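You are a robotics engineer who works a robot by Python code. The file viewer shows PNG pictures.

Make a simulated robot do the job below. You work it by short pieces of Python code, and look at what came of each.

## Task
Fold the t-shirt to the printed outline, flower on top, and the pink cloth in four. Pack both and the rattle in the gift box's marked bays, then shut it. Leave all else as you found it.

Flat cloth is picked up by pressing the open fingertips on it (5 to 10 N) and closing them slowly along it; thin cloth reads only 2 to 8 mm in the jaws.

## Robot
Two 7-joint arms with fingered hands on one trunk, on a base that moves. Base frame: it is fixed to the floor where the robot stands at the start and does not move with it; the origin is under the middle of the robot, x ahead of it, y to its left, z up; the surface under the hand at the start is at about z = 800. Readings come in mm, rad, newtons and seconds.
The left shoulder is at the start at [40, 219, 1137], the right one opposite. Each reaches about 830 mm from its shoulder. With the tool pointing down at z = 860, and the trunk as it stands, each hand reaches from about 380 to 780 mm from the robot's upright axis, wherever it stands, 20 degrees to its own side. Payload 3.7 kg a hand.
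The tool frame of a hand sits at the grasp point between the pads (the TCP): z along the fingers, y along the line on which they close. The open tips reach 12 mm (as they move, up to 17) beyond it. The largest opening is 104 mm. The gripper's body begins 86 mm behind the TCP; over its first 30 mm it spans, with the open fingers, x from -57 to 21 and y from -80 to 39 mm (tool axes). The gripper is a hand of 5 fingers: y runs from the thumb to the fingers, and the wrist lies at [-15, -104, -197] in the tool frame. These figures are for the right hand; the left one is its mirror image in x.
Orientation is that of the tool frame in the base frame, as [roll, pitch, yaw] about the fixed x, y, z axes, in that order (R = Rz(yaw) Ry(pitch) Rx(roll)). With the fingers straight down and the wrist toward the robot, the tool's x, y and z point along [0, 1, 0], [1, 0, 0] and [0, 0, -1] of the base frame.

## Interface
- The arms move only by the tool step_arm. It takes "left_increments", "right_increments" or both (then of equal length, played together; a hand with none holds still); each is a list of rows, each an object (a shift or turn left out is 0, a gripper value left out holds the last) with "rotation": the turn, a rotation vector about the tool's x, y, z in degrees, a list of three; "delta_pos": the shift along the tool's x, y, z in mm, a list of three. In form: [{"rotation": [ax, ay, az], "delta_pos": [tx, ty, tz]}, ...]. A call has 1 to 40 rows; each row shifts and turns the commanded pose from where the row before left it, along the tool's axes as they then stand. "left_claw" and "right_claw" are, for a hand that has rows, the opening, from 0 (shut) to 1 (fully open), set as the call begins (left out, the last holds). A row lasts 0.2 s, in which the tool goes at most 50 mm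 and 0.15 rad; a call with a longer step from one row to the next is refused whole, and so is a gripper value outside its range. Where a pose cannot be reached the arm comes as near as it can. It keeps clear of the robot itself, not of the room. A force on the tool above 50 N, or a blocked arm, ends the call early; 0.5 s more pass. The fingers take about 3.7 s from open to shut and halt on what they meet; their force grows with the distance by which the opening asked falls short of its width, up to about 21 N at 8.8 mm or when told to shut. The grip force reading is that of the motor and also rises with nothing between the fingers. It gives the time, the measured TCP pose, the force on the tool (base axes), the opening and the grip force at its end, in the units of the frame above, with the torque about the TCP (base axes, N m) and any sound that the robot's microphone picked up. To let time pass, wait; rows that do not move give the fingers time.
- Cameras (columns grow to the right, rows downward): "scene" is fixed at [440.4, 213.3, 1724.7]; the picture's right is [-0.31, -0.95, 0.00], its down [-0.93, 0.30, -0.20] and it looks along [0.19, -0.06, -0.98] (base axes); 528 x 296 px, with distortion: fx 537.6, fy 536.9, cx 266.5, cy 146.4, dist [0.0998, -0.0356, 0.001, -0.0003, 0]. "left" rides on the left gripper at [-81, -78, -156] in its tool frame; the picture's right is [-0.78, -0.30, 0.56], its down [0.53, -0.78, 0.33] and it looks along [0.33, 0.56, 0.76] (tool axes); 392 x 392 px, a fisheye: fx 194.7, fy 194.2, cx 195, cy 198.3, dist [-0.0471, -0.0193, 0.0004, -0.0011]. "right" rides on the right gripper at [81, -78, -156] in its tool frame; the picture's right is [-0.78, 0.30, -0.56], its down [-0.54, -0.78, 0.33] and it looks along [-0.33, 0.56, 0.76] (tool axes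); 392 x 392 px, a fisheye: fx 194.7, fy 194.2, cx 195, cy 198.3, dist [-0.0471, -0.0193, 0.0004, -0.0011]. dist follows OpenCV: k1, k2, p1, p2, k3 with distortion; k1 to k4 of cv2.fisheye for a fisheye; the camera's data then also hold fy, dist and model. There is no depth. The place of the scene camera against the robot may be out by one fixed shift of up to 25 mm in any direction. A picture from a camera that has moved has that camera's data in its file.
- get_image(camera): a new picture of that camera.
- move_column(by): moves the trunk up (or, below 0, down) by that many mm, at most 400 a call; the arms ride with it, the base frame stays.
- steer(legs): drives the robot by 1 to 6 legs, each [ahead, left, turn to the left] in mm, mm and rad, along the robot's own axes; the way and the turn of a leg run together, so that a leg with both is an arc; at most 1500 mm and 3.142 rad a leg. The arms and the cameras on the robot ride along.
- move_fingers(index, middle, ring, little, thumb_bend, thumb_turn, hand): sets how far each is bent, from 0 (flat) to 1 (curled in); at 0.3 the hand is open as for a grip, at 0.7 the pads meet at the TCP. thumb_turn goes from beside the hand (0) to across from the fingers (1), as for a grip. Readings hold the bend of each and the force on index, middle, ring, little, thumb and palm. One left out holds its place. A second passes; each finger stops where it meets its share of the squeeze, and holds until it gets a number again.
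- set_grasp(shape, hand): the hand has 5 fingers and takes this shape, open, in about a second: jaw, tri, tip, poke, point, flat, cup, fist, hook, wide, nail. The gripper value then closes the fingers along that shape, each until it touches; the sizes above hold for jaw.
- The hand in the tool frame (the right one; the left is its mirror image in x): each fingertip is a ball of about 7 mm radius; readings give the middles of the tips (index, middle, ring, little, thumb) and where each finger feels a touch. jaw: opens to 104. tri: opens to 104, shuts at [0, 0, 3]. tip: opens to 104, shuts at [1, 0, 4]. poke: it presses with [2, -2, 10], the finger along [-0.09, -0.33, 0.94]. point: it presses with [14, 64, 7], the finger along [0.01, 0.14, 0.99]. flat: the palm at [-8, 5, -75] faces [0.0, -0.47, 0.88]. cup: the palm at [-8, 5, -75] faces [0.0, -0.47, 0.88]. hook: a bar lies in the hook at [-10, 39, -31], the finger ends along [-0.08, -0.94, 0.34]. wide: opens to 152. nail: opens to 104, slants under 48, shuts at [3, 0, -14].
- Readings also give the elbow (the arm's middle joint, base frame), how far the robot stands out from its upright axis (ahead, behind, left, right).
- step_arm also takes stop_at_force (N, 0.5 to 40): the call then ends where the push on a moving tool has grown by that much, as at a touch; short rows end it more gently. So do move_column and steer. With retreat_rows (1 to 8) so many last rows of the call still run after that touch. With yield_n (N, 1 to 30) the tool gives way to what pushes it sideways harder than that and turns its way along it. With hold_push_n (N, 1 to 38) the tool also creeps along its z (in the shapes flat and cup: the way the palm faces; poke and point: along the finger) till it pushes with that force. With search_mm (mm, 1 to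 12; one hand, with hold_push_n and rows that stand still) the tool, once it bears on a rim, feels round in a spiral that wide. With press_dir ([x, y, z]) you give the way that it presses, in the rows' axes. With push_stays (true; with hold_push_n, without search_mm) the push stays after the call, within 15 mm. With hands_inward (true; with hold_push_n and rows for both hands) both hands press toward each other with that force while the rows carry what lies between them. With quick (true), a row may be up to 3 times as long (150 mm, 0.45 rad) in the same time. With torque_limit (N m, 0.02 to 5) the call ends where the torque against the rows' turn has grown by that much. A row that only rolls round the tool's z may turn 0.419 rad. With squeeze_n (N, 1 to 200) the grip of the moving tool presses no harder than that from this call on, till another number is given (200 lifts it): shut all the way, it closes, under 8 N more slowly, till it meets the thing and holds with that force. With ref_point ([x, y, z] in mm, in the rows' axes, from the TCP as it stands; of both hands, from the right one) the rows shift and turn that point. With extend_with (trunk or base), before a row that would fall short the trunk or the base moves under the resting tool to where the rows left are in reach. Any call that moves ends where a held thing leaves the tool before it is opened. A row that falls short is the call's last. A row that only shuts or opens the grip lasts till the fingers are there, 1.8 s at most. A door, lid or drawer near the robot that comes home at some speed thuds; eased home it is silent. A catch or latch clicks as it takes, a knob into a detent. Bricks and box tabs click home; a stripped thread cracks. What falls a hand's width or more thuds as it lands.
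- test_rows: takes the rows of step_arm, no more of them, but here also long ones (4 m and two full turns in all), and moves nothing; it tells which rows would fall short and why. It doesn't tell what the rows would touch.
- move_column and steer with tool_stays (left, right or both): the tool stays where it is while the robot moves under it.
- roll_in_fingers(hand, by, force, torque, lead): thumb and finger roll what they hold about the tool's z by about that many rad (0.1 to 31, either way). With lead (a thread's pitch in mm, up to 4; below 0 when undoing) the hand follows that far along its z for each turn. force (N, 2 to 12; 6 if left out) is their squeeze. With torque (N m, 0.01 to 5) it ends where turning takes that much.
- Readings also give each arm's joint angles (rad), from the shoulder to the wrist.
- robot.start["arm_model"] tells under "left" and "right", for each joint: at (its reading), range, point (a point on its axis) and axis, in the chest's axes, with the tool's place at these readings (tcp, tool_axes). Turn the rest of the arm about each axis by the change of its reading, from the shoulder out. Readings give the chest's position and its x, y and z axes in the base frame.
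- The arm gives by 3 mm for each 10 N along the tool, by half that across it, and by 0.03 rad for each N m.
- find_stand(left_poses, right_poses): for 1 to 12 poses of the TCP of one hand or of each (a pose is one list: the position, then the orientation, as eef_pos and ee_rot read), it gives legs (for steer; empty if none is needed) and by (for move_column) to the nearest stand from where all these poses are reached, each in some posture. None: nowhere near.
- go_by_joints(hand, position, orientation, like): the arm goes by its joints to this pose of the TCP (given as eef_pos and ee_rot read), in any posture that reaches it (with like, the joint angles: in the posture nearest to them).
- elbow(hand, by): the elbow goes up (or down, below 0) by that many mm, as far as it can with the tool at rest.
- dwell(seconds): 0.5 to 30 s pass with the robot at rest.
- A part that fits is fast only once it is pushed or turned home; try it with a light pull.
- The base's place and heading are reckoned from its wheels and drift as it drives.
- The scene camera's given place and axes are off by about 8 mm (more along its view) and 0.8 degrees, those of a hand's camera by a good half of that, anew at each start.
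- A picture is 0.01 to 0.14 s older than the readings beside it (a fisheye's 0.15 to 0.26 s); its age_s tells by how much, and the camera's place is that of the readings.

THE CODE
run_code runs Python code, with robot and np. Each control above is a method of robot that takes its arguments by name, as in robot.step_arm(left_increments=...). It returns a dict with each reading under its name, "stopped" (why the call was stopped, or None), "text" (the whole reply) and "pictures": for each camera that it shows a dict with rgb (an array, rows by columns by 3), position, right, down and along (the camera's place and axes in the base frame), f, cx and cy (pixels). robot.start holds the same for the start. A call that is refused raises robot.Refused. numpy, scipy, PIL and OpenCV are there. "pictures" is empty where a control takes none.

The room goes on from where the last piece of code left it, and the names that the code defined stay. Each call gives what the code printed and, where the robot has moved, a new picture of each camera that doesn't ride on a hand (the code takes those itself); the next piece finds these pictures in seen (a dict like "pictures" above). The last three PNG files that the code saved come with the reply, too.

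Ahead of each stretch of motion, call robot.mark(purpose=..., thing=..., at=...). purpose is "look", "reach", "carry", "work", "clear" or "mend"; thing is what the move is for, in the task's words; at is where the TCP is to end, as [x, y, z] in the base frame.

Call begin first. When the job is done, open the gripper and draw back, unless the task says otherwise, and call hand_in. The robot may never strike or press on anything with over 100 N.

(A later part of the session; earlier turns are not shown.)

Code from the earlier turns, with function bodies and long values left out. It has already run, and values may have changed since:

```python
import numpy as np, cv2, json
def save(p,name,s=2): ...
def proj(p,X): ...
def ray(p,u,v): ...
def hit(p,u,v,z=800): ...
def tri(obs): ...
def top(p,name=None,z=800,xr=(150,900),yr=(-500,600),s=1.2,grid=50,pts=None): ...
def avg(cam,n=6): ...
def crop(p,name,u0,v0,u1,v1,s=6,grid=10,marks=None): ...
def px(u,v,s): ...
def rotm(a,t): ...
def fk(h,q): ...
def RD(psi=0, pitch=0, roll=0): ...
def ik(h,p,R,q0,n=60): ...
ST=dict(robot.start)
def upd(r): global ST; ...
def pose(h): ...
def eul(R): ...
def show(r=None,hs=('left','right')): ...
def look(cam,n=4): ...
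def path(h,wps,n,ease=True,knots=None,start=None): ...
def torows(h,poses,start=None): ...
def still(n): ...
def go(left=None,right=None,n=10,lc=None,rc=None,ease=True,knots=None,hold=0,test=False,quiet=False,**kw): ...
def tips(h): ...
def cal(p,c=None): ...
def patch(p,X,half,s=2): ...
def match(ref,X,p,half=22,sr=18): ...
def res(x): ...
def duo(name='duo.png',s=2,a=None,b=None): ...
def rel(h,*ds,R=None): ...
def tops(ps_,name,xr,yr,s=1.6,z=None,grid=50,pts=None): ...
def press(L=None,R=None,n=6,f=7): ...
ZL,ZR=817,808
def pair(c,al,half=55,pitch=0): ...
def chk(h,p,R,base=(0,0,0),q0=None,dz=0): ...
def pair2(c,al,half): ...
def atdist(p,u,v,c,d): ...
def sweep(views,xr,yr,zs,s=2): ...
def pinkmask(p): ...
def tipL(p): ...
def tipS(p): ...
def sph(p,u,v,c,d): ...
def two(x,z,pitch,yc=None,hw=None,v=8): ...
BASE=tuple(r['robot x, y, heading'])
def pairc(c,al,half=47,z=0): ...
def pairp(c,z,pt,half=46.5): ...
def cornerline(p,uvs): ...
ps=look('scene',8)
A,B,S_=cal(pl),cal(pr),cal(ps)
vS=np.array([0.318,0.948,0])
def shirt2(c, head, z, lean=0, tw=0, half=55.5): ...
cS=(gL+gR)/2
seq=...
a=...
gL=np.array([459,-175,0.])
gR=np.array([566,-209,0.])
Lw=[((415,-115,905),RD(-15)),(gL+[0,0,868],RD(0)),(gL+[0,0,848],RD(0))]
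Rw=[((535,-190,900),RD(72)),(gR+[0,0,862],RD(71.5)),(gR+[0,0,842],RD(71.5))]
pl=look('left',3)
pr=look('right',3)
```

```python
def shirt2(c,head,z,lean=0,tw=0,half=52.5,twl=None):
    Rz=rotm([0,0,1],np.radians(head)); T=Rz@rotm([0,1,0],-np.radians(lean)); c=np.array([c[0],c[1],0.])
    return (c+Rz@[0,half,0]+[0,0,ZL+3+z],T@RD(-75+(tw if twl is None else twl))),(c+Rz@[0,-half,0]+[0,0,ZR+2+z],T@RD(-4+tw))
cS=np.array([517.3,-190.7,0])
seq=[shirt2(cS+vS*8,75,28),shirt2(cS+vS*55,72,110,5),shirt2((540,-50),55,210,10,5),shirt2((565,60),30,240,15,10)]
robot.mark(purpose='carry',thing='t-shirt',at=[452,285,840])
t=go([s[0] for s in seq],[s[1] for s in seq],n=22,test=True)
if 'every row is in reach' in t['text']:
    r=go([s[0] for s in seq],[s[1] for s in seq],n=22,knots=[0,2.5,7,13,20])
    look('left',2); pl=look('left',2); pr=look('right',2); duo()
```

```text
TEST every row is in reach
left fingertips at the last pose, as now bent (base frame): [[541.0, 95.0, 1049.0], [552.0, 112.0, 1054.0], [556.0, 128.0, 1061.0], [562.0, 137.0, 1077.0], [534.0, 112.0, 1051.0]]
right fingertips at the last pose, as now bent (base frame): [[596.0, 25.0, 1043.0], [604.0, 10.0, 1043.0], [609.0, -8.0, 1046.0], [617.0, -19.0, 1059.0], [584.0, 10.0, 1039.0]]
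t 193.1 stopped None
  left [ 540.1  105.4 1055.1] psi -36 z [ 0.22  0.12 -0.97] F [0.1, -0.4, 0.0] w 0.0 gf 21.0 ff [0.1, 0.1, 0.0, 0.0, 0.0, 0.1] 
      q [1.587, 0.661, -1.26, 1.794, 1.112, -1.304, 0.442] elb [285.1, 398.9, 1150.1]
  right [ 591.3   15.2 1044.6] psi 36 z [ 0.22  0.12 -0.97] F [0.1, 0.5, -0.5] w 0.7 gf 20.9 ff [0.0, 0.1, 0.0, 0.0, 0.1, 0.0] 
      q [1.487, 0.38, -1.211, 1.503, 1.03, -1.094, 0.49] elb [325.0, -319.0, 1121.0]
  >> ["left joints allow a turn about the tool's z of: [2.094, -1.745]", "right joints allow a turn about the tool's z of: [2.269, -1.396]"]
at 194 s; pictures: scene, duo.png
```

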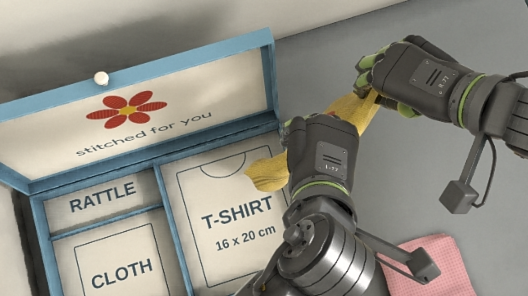

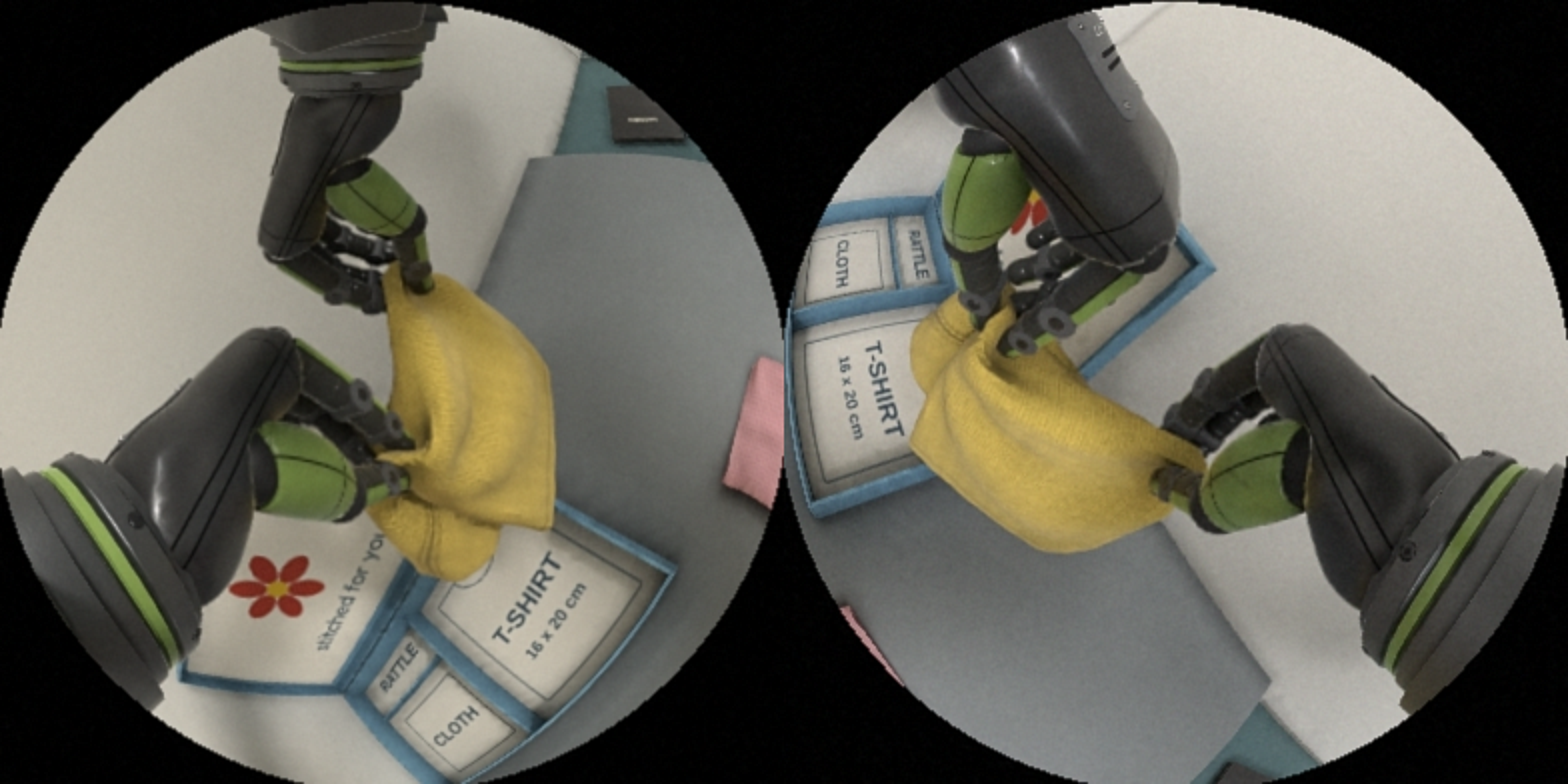

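```python
pl=look('left',5); pr=look('right',5); ps=look('scene',5)
crop(pl,'a.png',160,120,300,300,s=6); crop(pr,'b.png',50,130,220,290,s=6); crop(cal(ps),'c.png',230,60,410,210,s=7,marks=[pose('left')[0],pose('right')[0],pose('left')[0]-[0,0,170],pose('right')[0]-[0,0,170]])
print(tri([(cal(pl),276,264.5),(cal(pr),63,224.5)]))
```

```text
(array([522.69486965, 129.07874105, 869.36176355]), [array([ 0.9, -0.3]), array([ 0.3, -0.9])])
at 194 s; pictures: a.png, b.png, c.png
```

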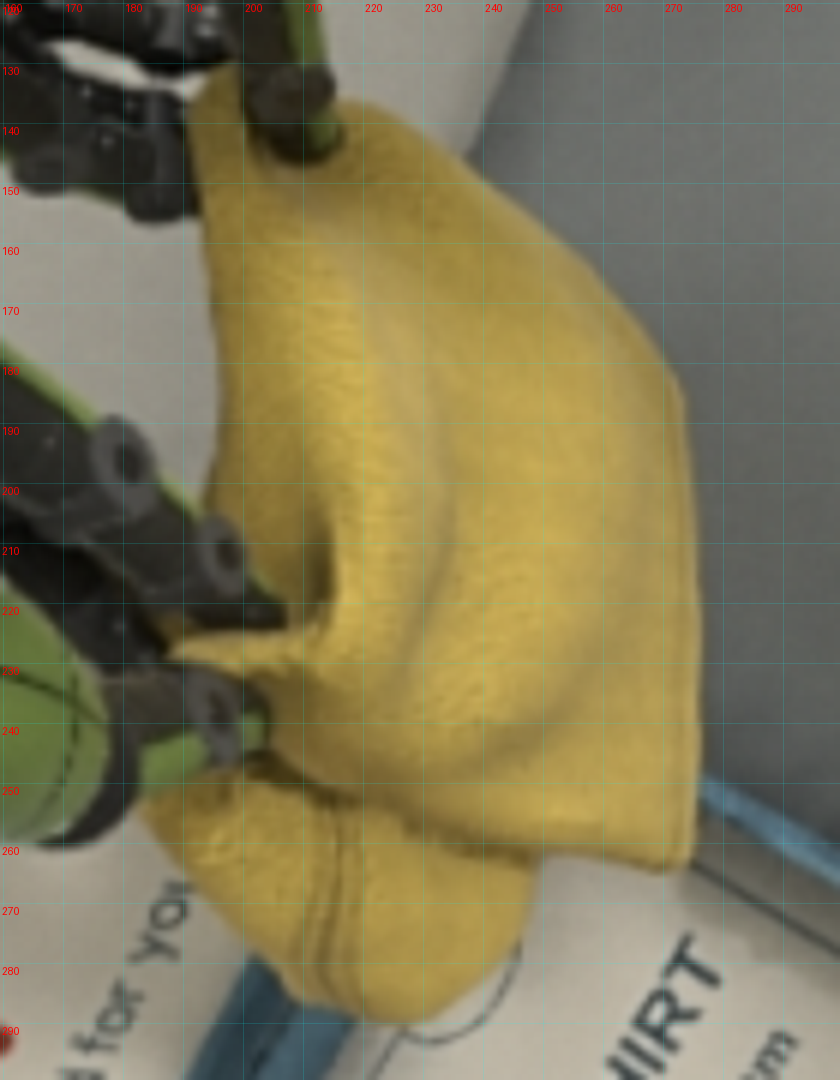

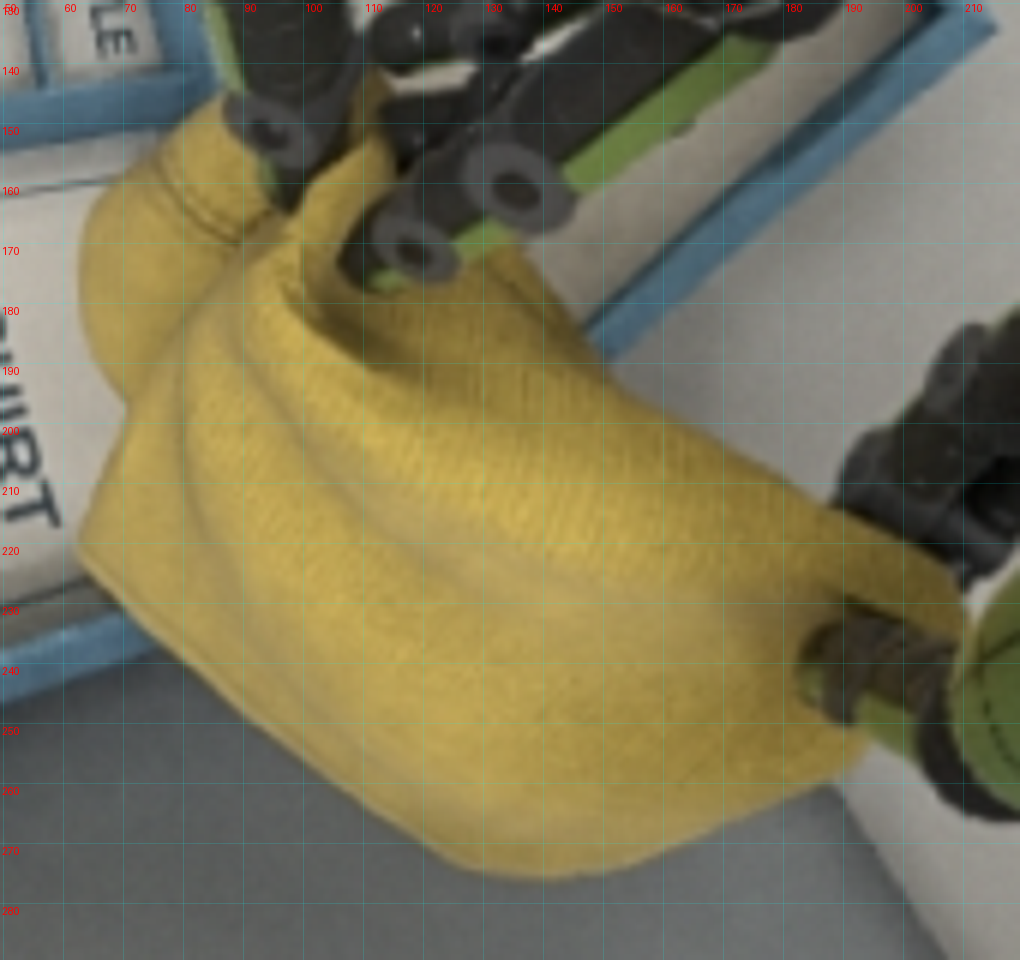

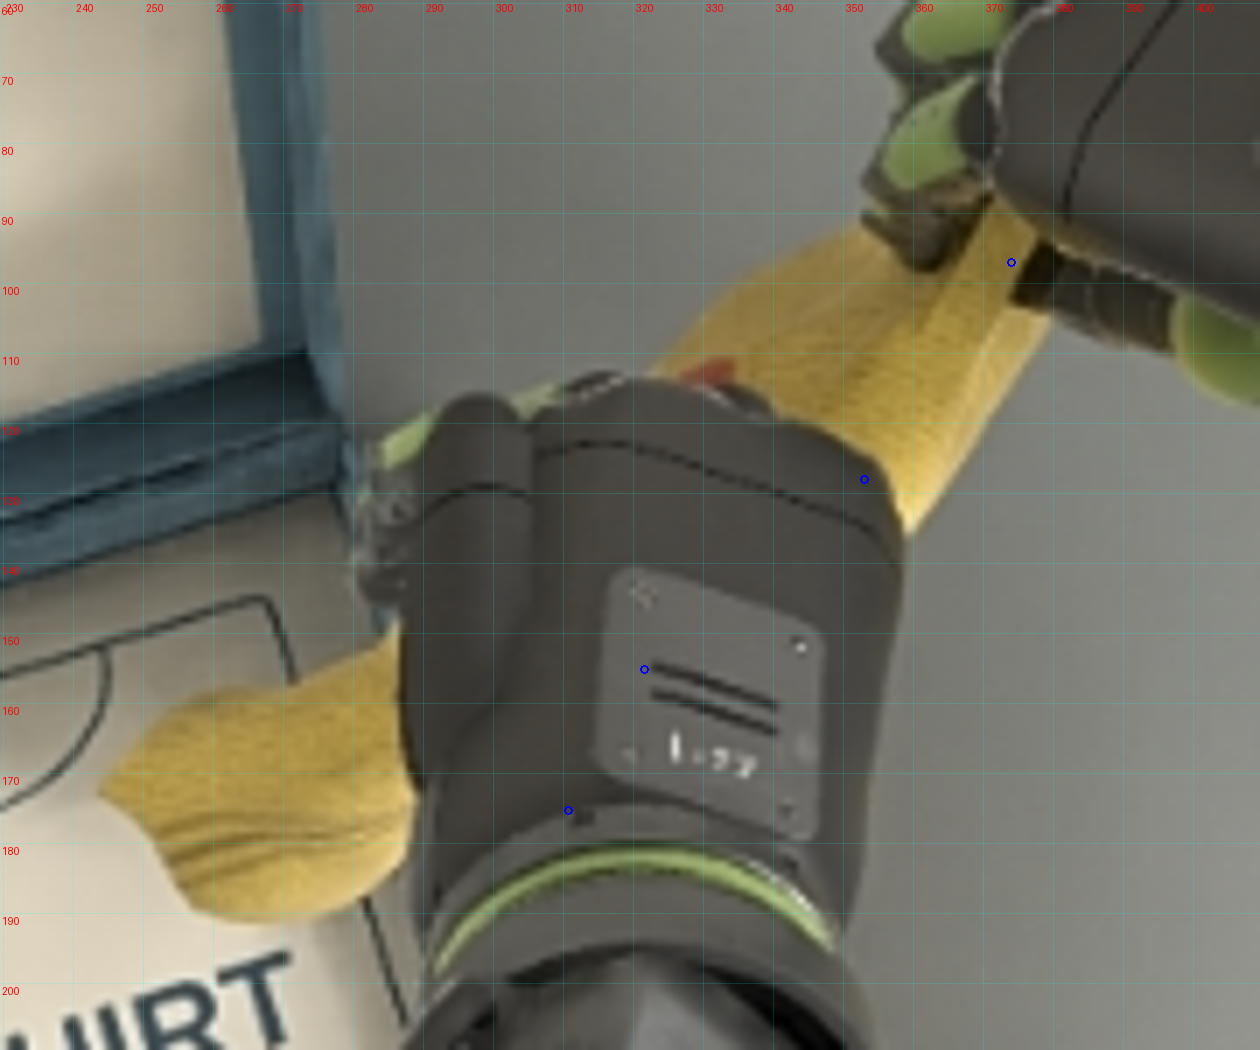

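```python
A,B,S_=cal(pl),cal(pr),cal(ps)
for n,o in {'seam end':[(A,212,287),(B,75,155),(S_,253,181)],'seam top':[(A,216,254),(B,90,169),(S_,286,177)],'bulge':[(A,226,290),(B,62.5,175),(S_,259,189.5)],'tip':[(A,205,283),(S_,244,172.5)],'hem right':[(A,273,185),(B,132,275)]}.items():
    X,e=tri(o); Rz=rotm([0,0,1],np.radians(30)); print(n,X.round(0),'packet frame',(Rz.T@(X-[565,60,1050])).round(0),e)
print('hem left',(Rz.T@(np.array([522.7,129,869])-[565,60,1050])).round(0))
```

```text
seam end [552. 191. 962.] packet frame [ 54. 120. -88.] [array([2., 3.]), array([ 1.3, -1.2]), array([ 1.6, -2.6])]
seam top [545. 140. 994.] packet frame [ 22.  79. -56.] [array([1.1, 8.6]), array([-2.3, -0.9]), array([ 5.7, -8.9])]
bulge [539. 186. 935.] packet frame [  41.  122. -115.] [array([6.5, 1.2]), array([ 3.7, -5.9]), array([ 1.7, -1. ])]
tip [569. 197. 961.] packet frame [ 72. 117. -89.] [array([0.8, 4. ]), array([ 2.3, -4.2])]
hem right [594.   4. 870.] packet frame [  -3.  -63. -180.] [array([ 0., -0.]), array([ 0. , -0.1])]
hem left [  -2.   81. -181.]
at 194 s; pictures: none, as the robot has not moved
```

```python
seq=[shirt2((580,150),12,243,17,12,twl=2),shirt2((598,219),-1,232,18,14,twl=-4)]
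t=go([s[0] for s in seq],[s[1] for s in seq],n=12,test=True)
if 'every row is in reach' in t['text']:
    r=go([s[0] for s in seq],[s[1] for s in seq],n=12)
    look('left',2); pl=look('left',2); pr=look('right',2); duo(); print(ST['stands out'])
```

```text
TEST every row is in reach
left fingertips at the last pose, as now bent (base frame): [[592.0, 264.0, 1046.0], [613.0, 268.0, 1053.0], [625.0, 277.0, 1062.0], [635.0, 277.0, 1078.0], [598.0, 280.0, 1049.0]]
right fingertips at the last pose, as now bent (base frame): [[607.0, 174.0, 1042.0], [609.0, 157.0, 1041.0], [602.0, 139.0, 1044.0], [604.0, 124.0, 1057.0], [590.0, 164.0, 1037.0]]
t 196.4 stopped None
  left [ 599.6  271.6 1053.5] psi -80 z [ 0.31 -0.   -0.95] F [-0.3, -1.1, -0.3] w 0.0 gf 20.5 ff [0.0, 0.0, 0.0, 0.1, 0.1, 0.0] 
      q [1.527, 0.768, -1.07, 1.096, 1.822, -1.396, -1.176] elb [264.0, 428.0, 1132.9]
  right [ 597.3  166.6 1042.3] psi 10 z [ 0.31 -0.   -0.95] F [0.3, 1.0, -0.4] w 0.7 gf 20.7 ff [0.1, 0.0, 0.0, 0.0, 0.0, 0.0] 
      q [1.677, -0.195, -1.487, 1.058, 0.742, -1.295, 1.168] elb [328.9, -137.0, 1168.9]
  >> ["left joints allow a turn about the tool's z of: [0.698, -2.094]", "right joints allow a turn about the tool's z of: [0.349, -1.396]"]
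[660.0, 360.0, 500.0, 280.0]
at 197 s; pictures: scene, duo.png
```

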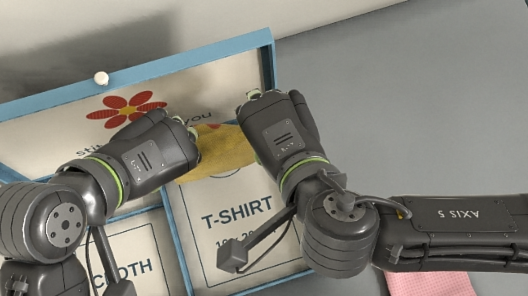

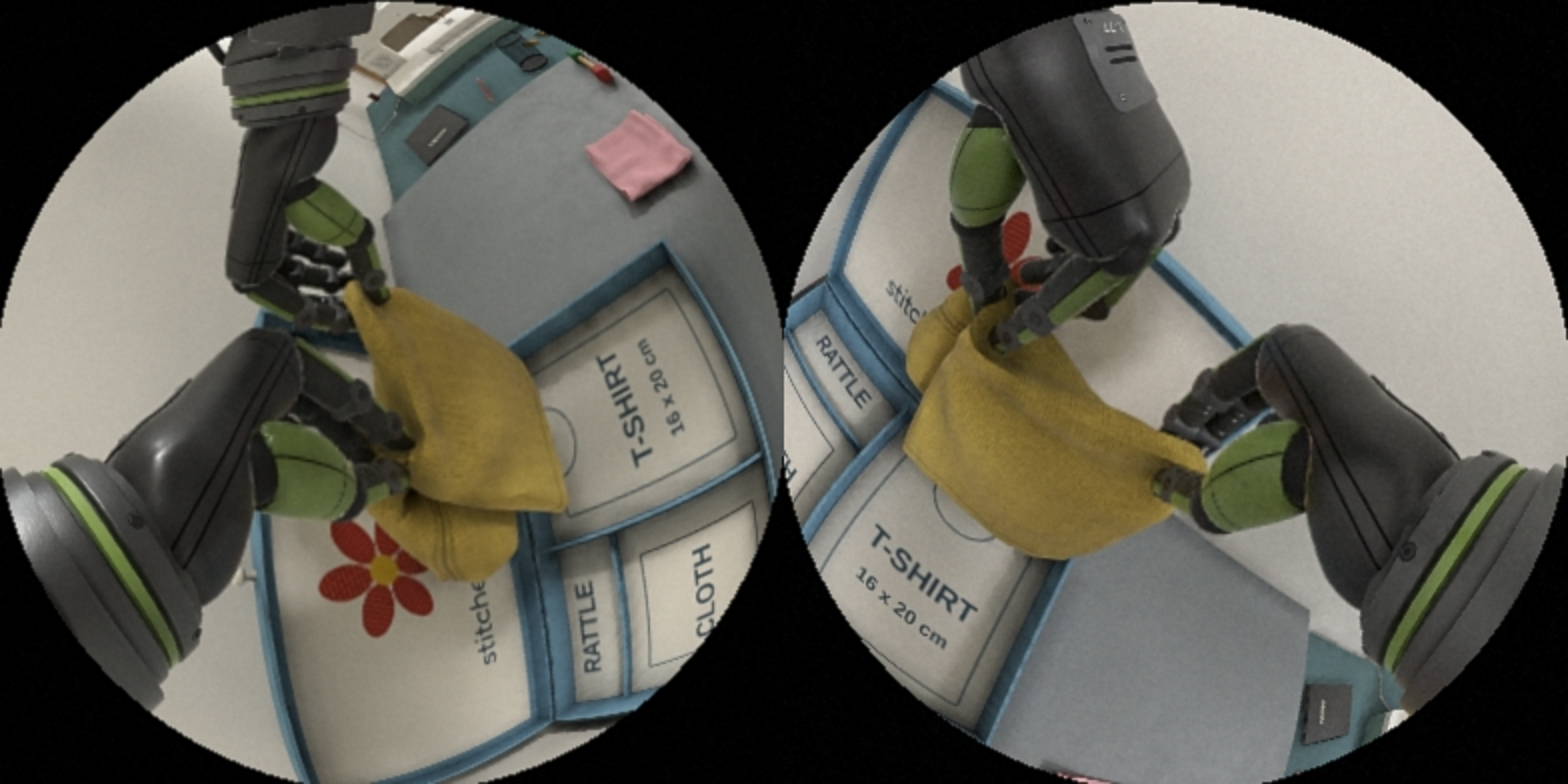

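```python
A,B=cal(pl),cal(pr)
print('hem L',tri([(A,283,256),(B,60,222.5)])[0].round(0),'hem R',tri([(A,268,192),(B,135,279.5)])[0].round(0),'seam end',tri([(A,215,287),(B,72,157)])[0].round(0))
robot.mark(purpose='carry',thing='t-shirt',at=[450,272,840])
r=upd(robot.elbow(hand='left',by=-80)); show(r,['left'])
seq=[shirt2((622,219),-1,178,20,14,twl=-4),shirt2((603,219),-1,158,20,14,twl=-4),shirt2((560,220),-1,128,16,14,twl=-4),shirt2((515,221),-1,90,10,14,twl=-4)]
t=go([s[0] for s in seq],[s[1] for s in seq],n=15,test=True)
if 'every row is in reach' in t['text']:
    r=go([s[0] for s in seq],[s[1] for s in seq],n=15)
    pl=look('left',2); pr=look('right',2); duo(); print(ST['stands out'])
```

```text
hem L [597. 303. 870.] hem R [677.  94. 694.] seam end [ 615.  325. 1004.]
t 198.7 stopped None
  left [ 599.3  272.2 1053.1] psi -80 z [ 0.31 -0.   -0.95] F [-0.1, -1.3, 0.1] w 0.0 gf 21.7 ff [0.0, 0.0, 0.0, 0.0, 0.0, 0.1] 
      q [1.236, 0.447, -0.188, 1.098, 1.127, -1.822, -1.216] elb [301.2, 352.9, 1060.0]
TEST every row is in reach
left fingertips at the last pose, as now bent (base frame): [[508.0, 265.0, 903.0], [529.0, 271.0, 907.0], [543.0, 279.0, 915.0], [555.0, 279.0, 929.0], [515.0, 281.0, 906.0]]
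right fingertips at the last pose, as now bent (base frame): [[522.0, 176.0, 897.0], [525.0, 159.0, 897.0], [519.0, 141.0, 901.0], [521.0, 127.0, 913.0], [506.0, 165.0, 895.0]]
t 202.1 stopped None
  left [516.5 274.2 909.5] psi -81 z [ 0.18 -0.   -0.98] F [-0.1, -0.8, 0.0] w 0.0 gf 20.4 ff [0.0, 0.0, 0.1, 0.0, 0.1, 0.0] 
      q [0.761, 0.552, -0.131, 1.466, 1.229, -1.773, -1.138] elb [225.0, 383.0, 953.1]
  right [513.8 168.7 899.3] psi 9 z [ 0.17  0.   -0.99] F [0.1, 1.4, -0.2] w 0.7 gf 21.0 ff [0.0, 0.0, 0.1, 0.1, 0.1, 0.0] 
      q [1.431, -0.14, -1.597, 1.337, 0.625, -1.381, 1.414] elb [331.8, -155.0, 1092.0]
  >> ["left joints allow a turn about the tool's z of: [2.094, -2.094]", "right joints allow a turn about the tool's z of: [0.698, -1.92]"]
[590.0, 360.0, 450.0, 280.0]
at 202 s; pictures: scene, duo.png
```

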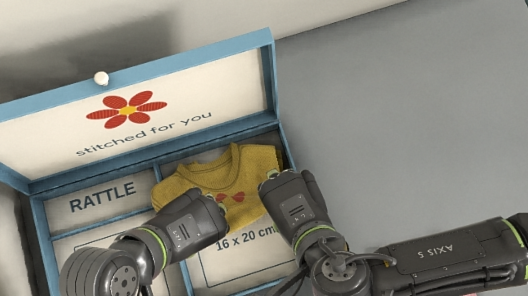

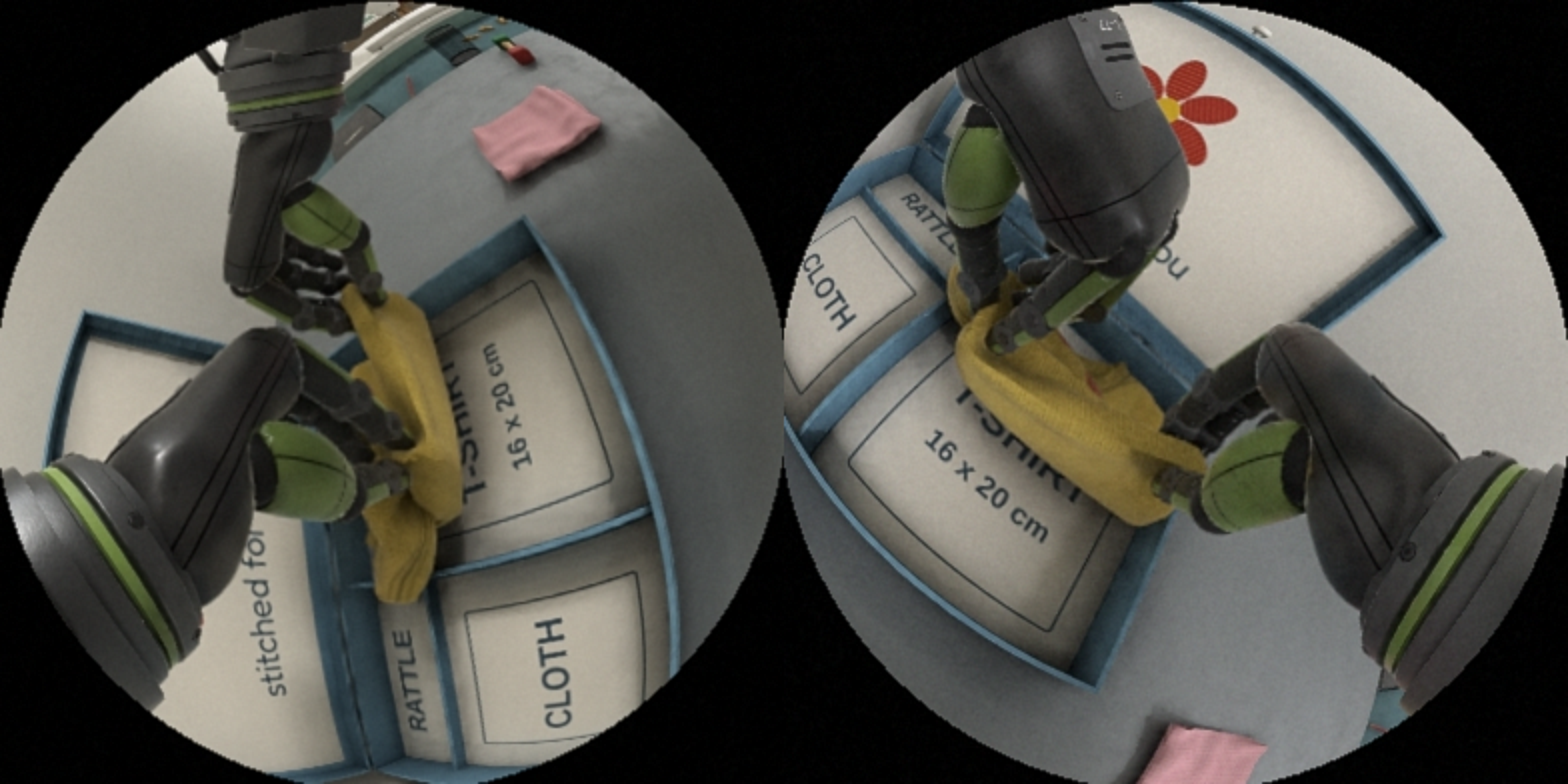

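```python
pl=look('left',5); pr=look('right',5); ps=look('scene',6)
tops([ps],'a.png',(480,680),(100,380),z=825,s=5,grid=20); crop(pl,'b.png',160,130,270,315,s=6); crop(pr,'c.png',70,120,220,275,s=7)
```

```text
at 202 s; pictures: a.png, b.png, c.png
```

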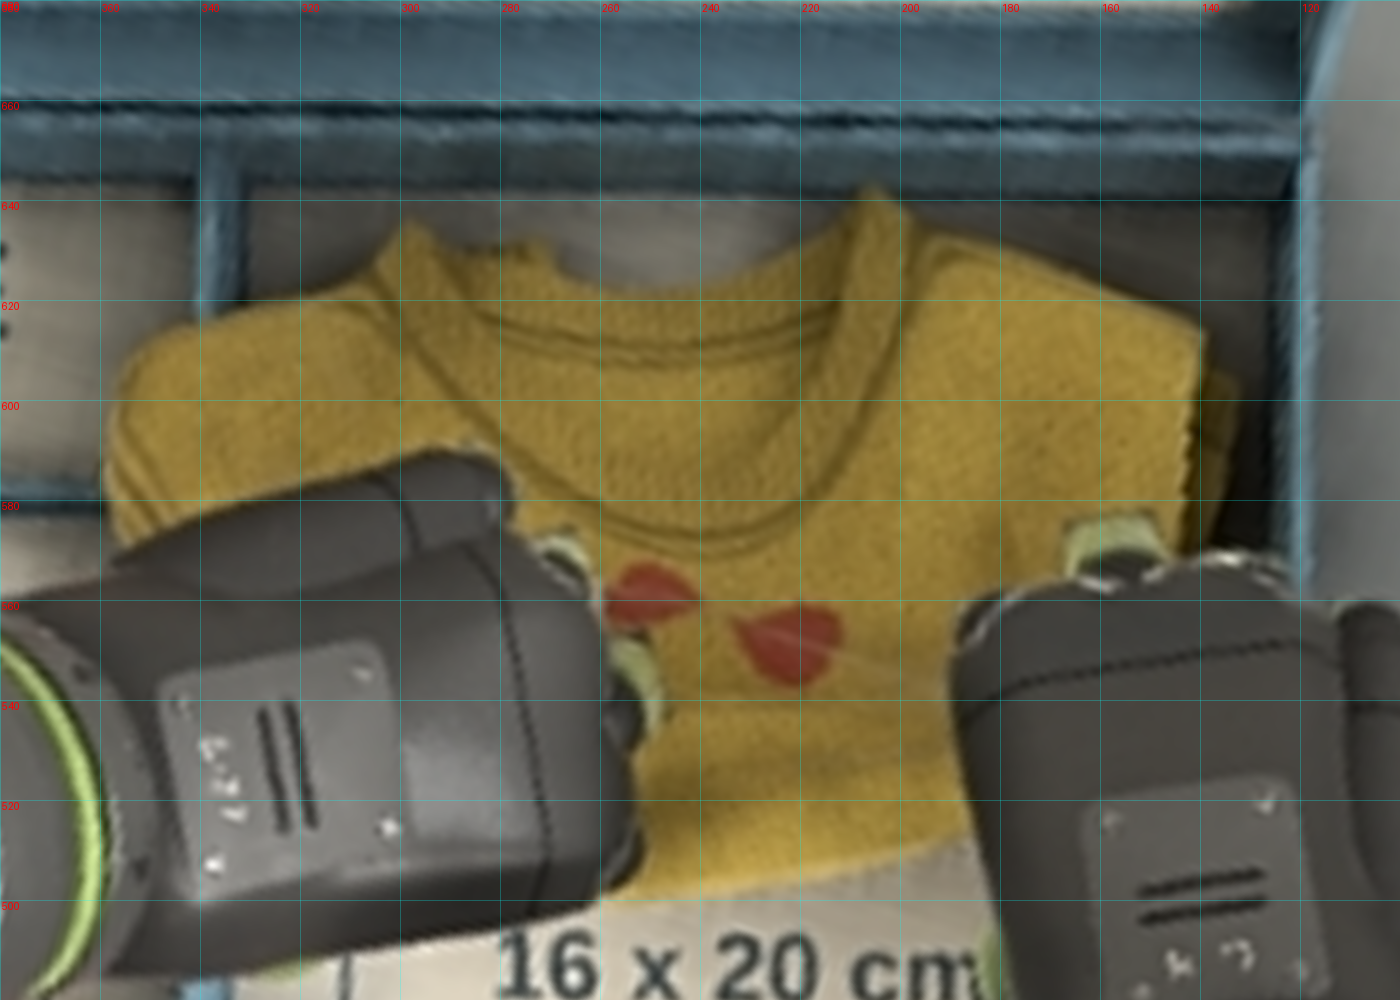

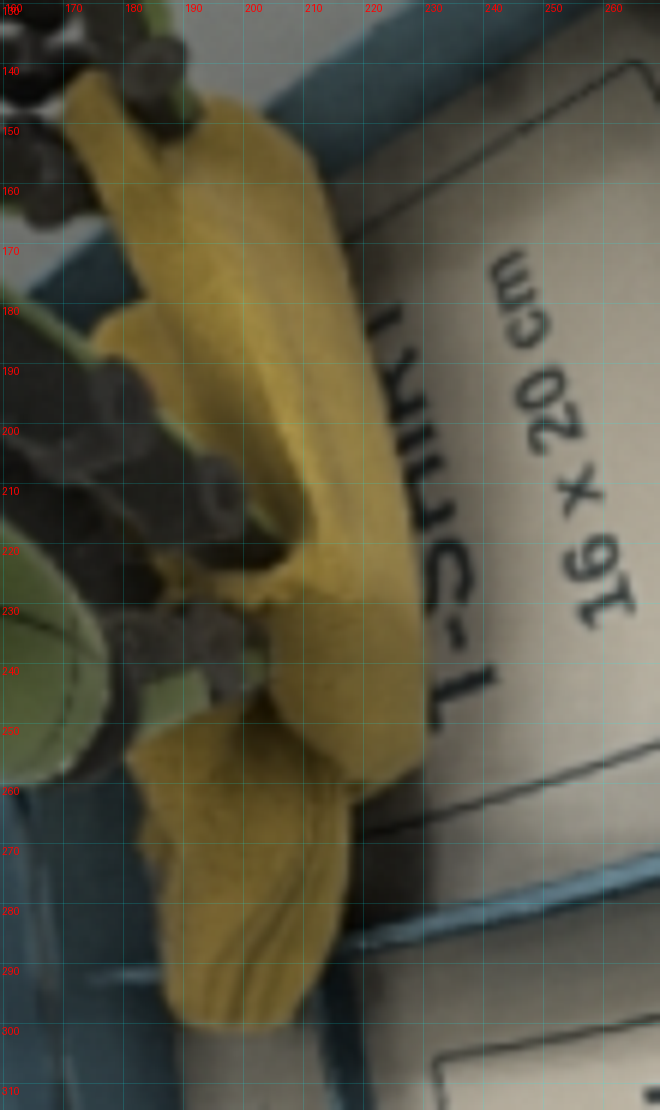

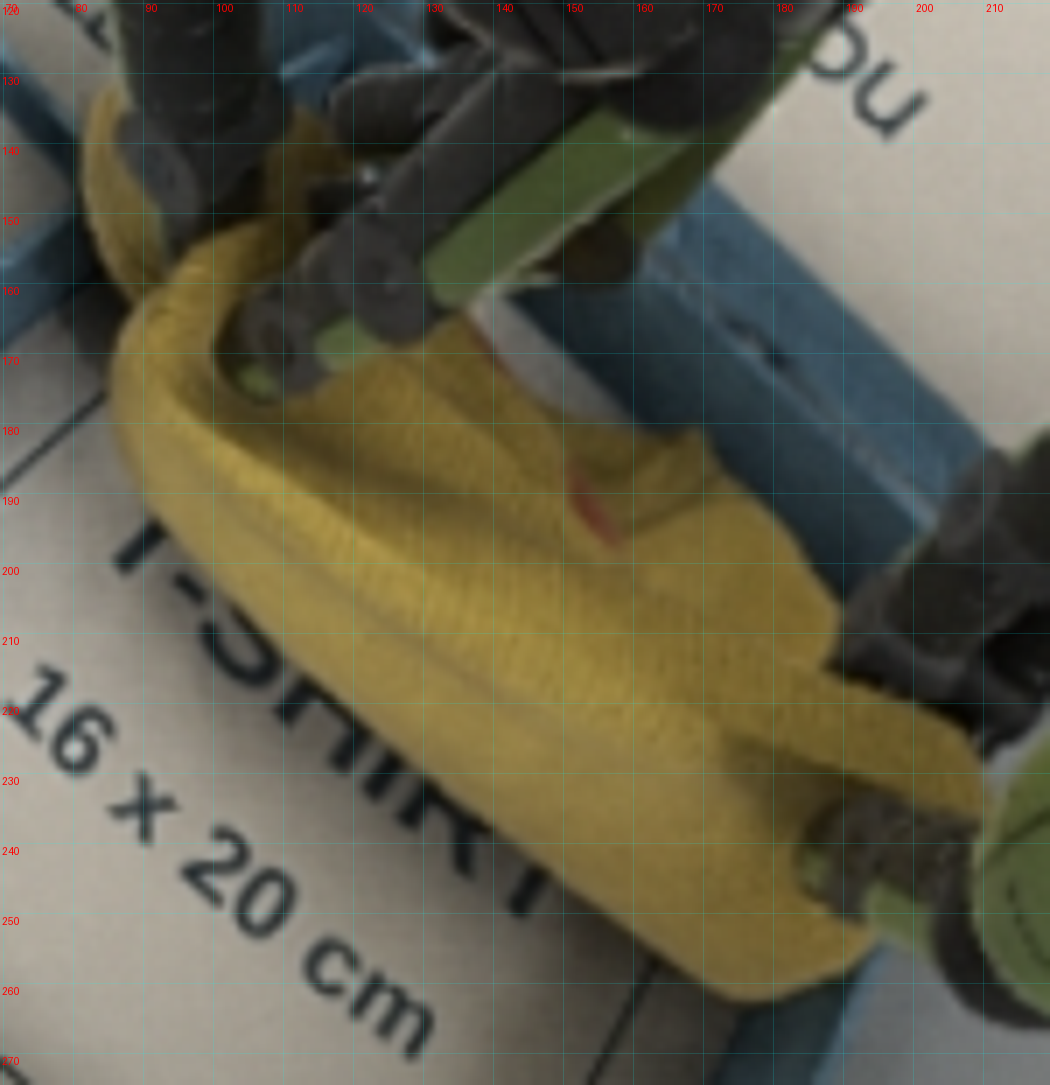

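```python
seq=[shirt2((480,226),-1,58,3,14,twl=-4),shirt2((448,230),-1,24,-6,14,twl=-2)]
t=go([s[0] for s in seq],[s[1] for s in seq],n=9,test=True)
if 'every row is in reach' in t['text']:
    r=go([s[0] for s in seq],[s[1] for s in seq],n=9)
    pl=look('left',2); pr=look('right',2); duo(); print(ST['stands out'])
```

```text
TEST every row is in reach
left fingertips at the last pose, as now bent (base frame): [[440.0, 273.0, 840.0], [461.0, 280.0, 838.0], [476.0, 288.0, 841.0], [491.0, 289.0, 852.0], [446.0, 289.0, 841.0]]
right fingertips at the last pose, as now bent (base frame): [[455.0, 185.0, 829.0], [457.0, 168.0, 828.0], [453.0, 150.0, 834.0], [458.0, 136.0, 845.0], [438.0, 174.0, 832.0]]
t 204.4 stopped None
  left [448.  282.5 843.8] psi -78 z [-0.11 -0.   -0.99] F [0.3, -0.7, -0.2] w 0.0 gf 20.9 ff [0.0, 0.0, 0.0, 0.0, 0.0, 0.0] 
      q [0.62, 0.672, -0.244, 1.485, 1.384, -1.766, -0.988] elb [185.0, 413.0, 943.0]
  right [447.2 177.5 834.3] psi 9 z [-0.1   0.   -0.99] F [-0.2, 1.1, 0.0] w 0.7 gf 20.9 ff [0.0, 0.0, 0.1, 0.1, 0.0, 0.1] 
      q [1.316, -0.164, -1.588, 1.321, 0.791, -1.398, 1.396] elb [322.9, -146.9, 1058.9]
  >> ["left joints allow a turn about the tool's z of: [2.094, -2.094]", "right joints allow a turn about the tool's z of: [0.524, -1.92]"]
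[540.0, 360.0, 490.0, 280.0]
at 204 s; pictures: scene, duo.png
```

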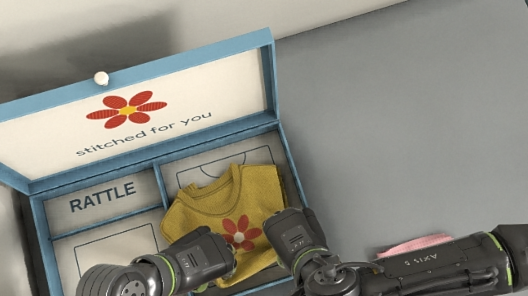

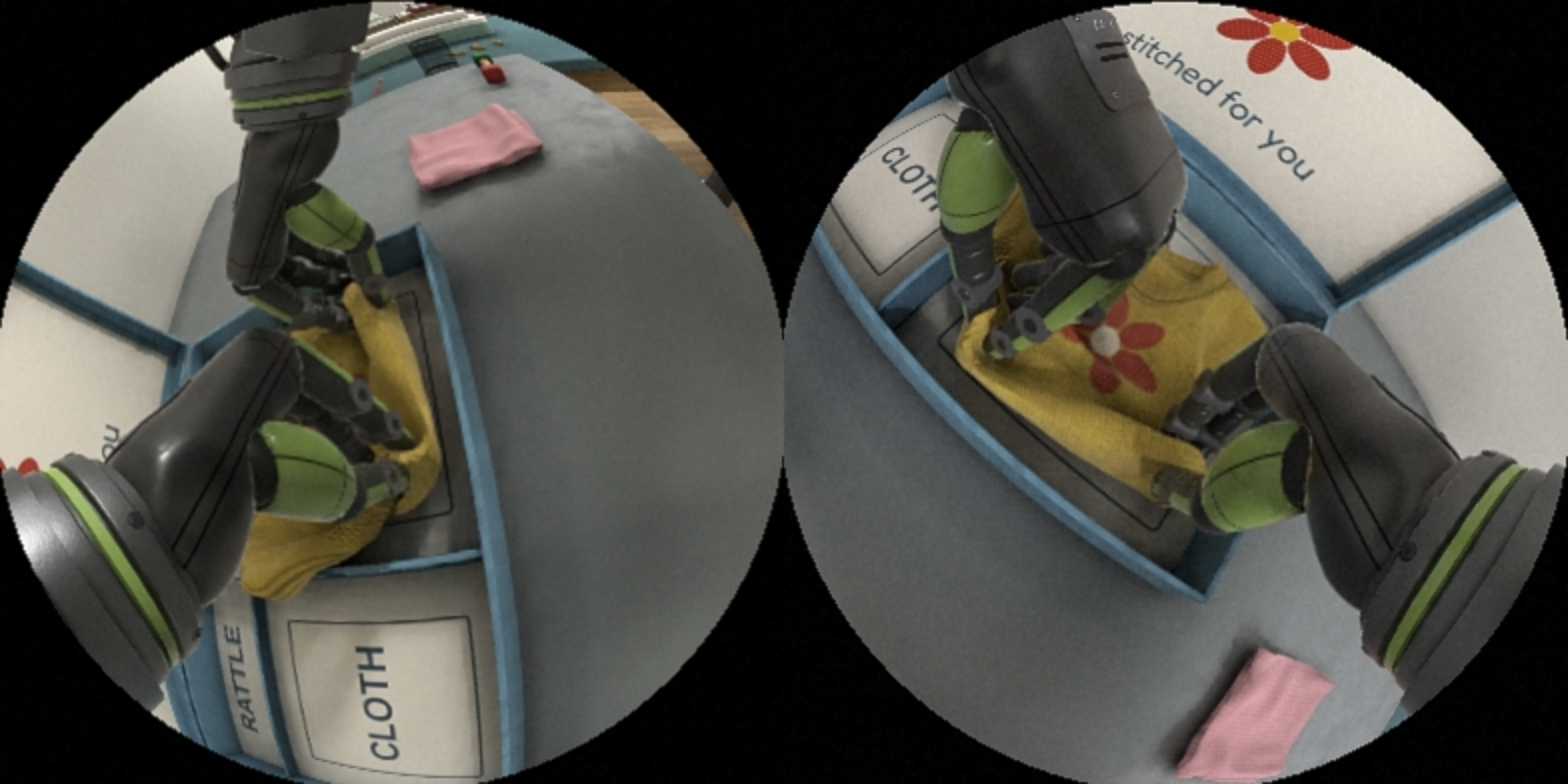

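```python
robot.mark(purpose='clear',thing='t-shirt',at=[450,290,900])
r=go(rel('left',(0,0,1),(0,3,8),(0,4,28)),rel('right',(0,0,1),(-1,0,8),(0,0,28)),n=6,lc=0.3,rc=0.3,ease=False,knots=[0,2,4,6],quiet=True)
robot.mark(purpose='mend',thing='t-shirt',at=[590,320,830])
Lw=[((460,300,905),RD(-70,0,0)),((525,360,945),RD(-30,10))]; Rw=[((455,165,897),RD(12,0)),((525,105,935),RD(25,10))]
r=go(Lw,Rw,n=10)
pl=look('left',5); pr=look('right',5); ps=look('scene',6); duo(); tops([ps],'a.png',(400,660),(100,380),z=822,s=4,grid=20); tops([pl,pr],'b.png',(400,660),(100,380),z=822,s=3,grid=20)
```

```text
>> ["left joints allow a turn about the tool's z of: [2.094, -2.094]", "right joints allow a turn about the tool's z of: [0.524, -1.92]"]
t 209.1 stopped None
  left [524.7 360.  944.9] psi -30 z [ 0.15 -0.08 -0.99] F [0.3, -0.2, -0.3] w 31.3 gf 0.1 ff [0.0, 0.1, 0.0, 0.0, 0.1, 0.1] 
      q [0.6, 0.813, -0.052, 1.641, 1.175, -1.412, -0.351] elb [163.1, 450.1, 967.0]
  right [525.2 105.1 934.8] psi 25 z [ 0.16  0.07 -0.98] F [0.2, 0.2, 0.0] w 32.6 gf 0.0 ff [0.1, 0.0, 0.0, 0.0, 0.0, 0.0] 
      q [1.466, 0.175, -1.518, 1.59, 0.745, -1.178, 1.115] elb [337.9, -253.9, 1104.0]
  >> ["left joints allow a turn about the tool's z of: [2.443, -1.571]", "right joints allow a turn about the tool's z of: [1.571, -1.92]"]
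at 209 s; pictures: scene, duo.png, a.png, b.png
```

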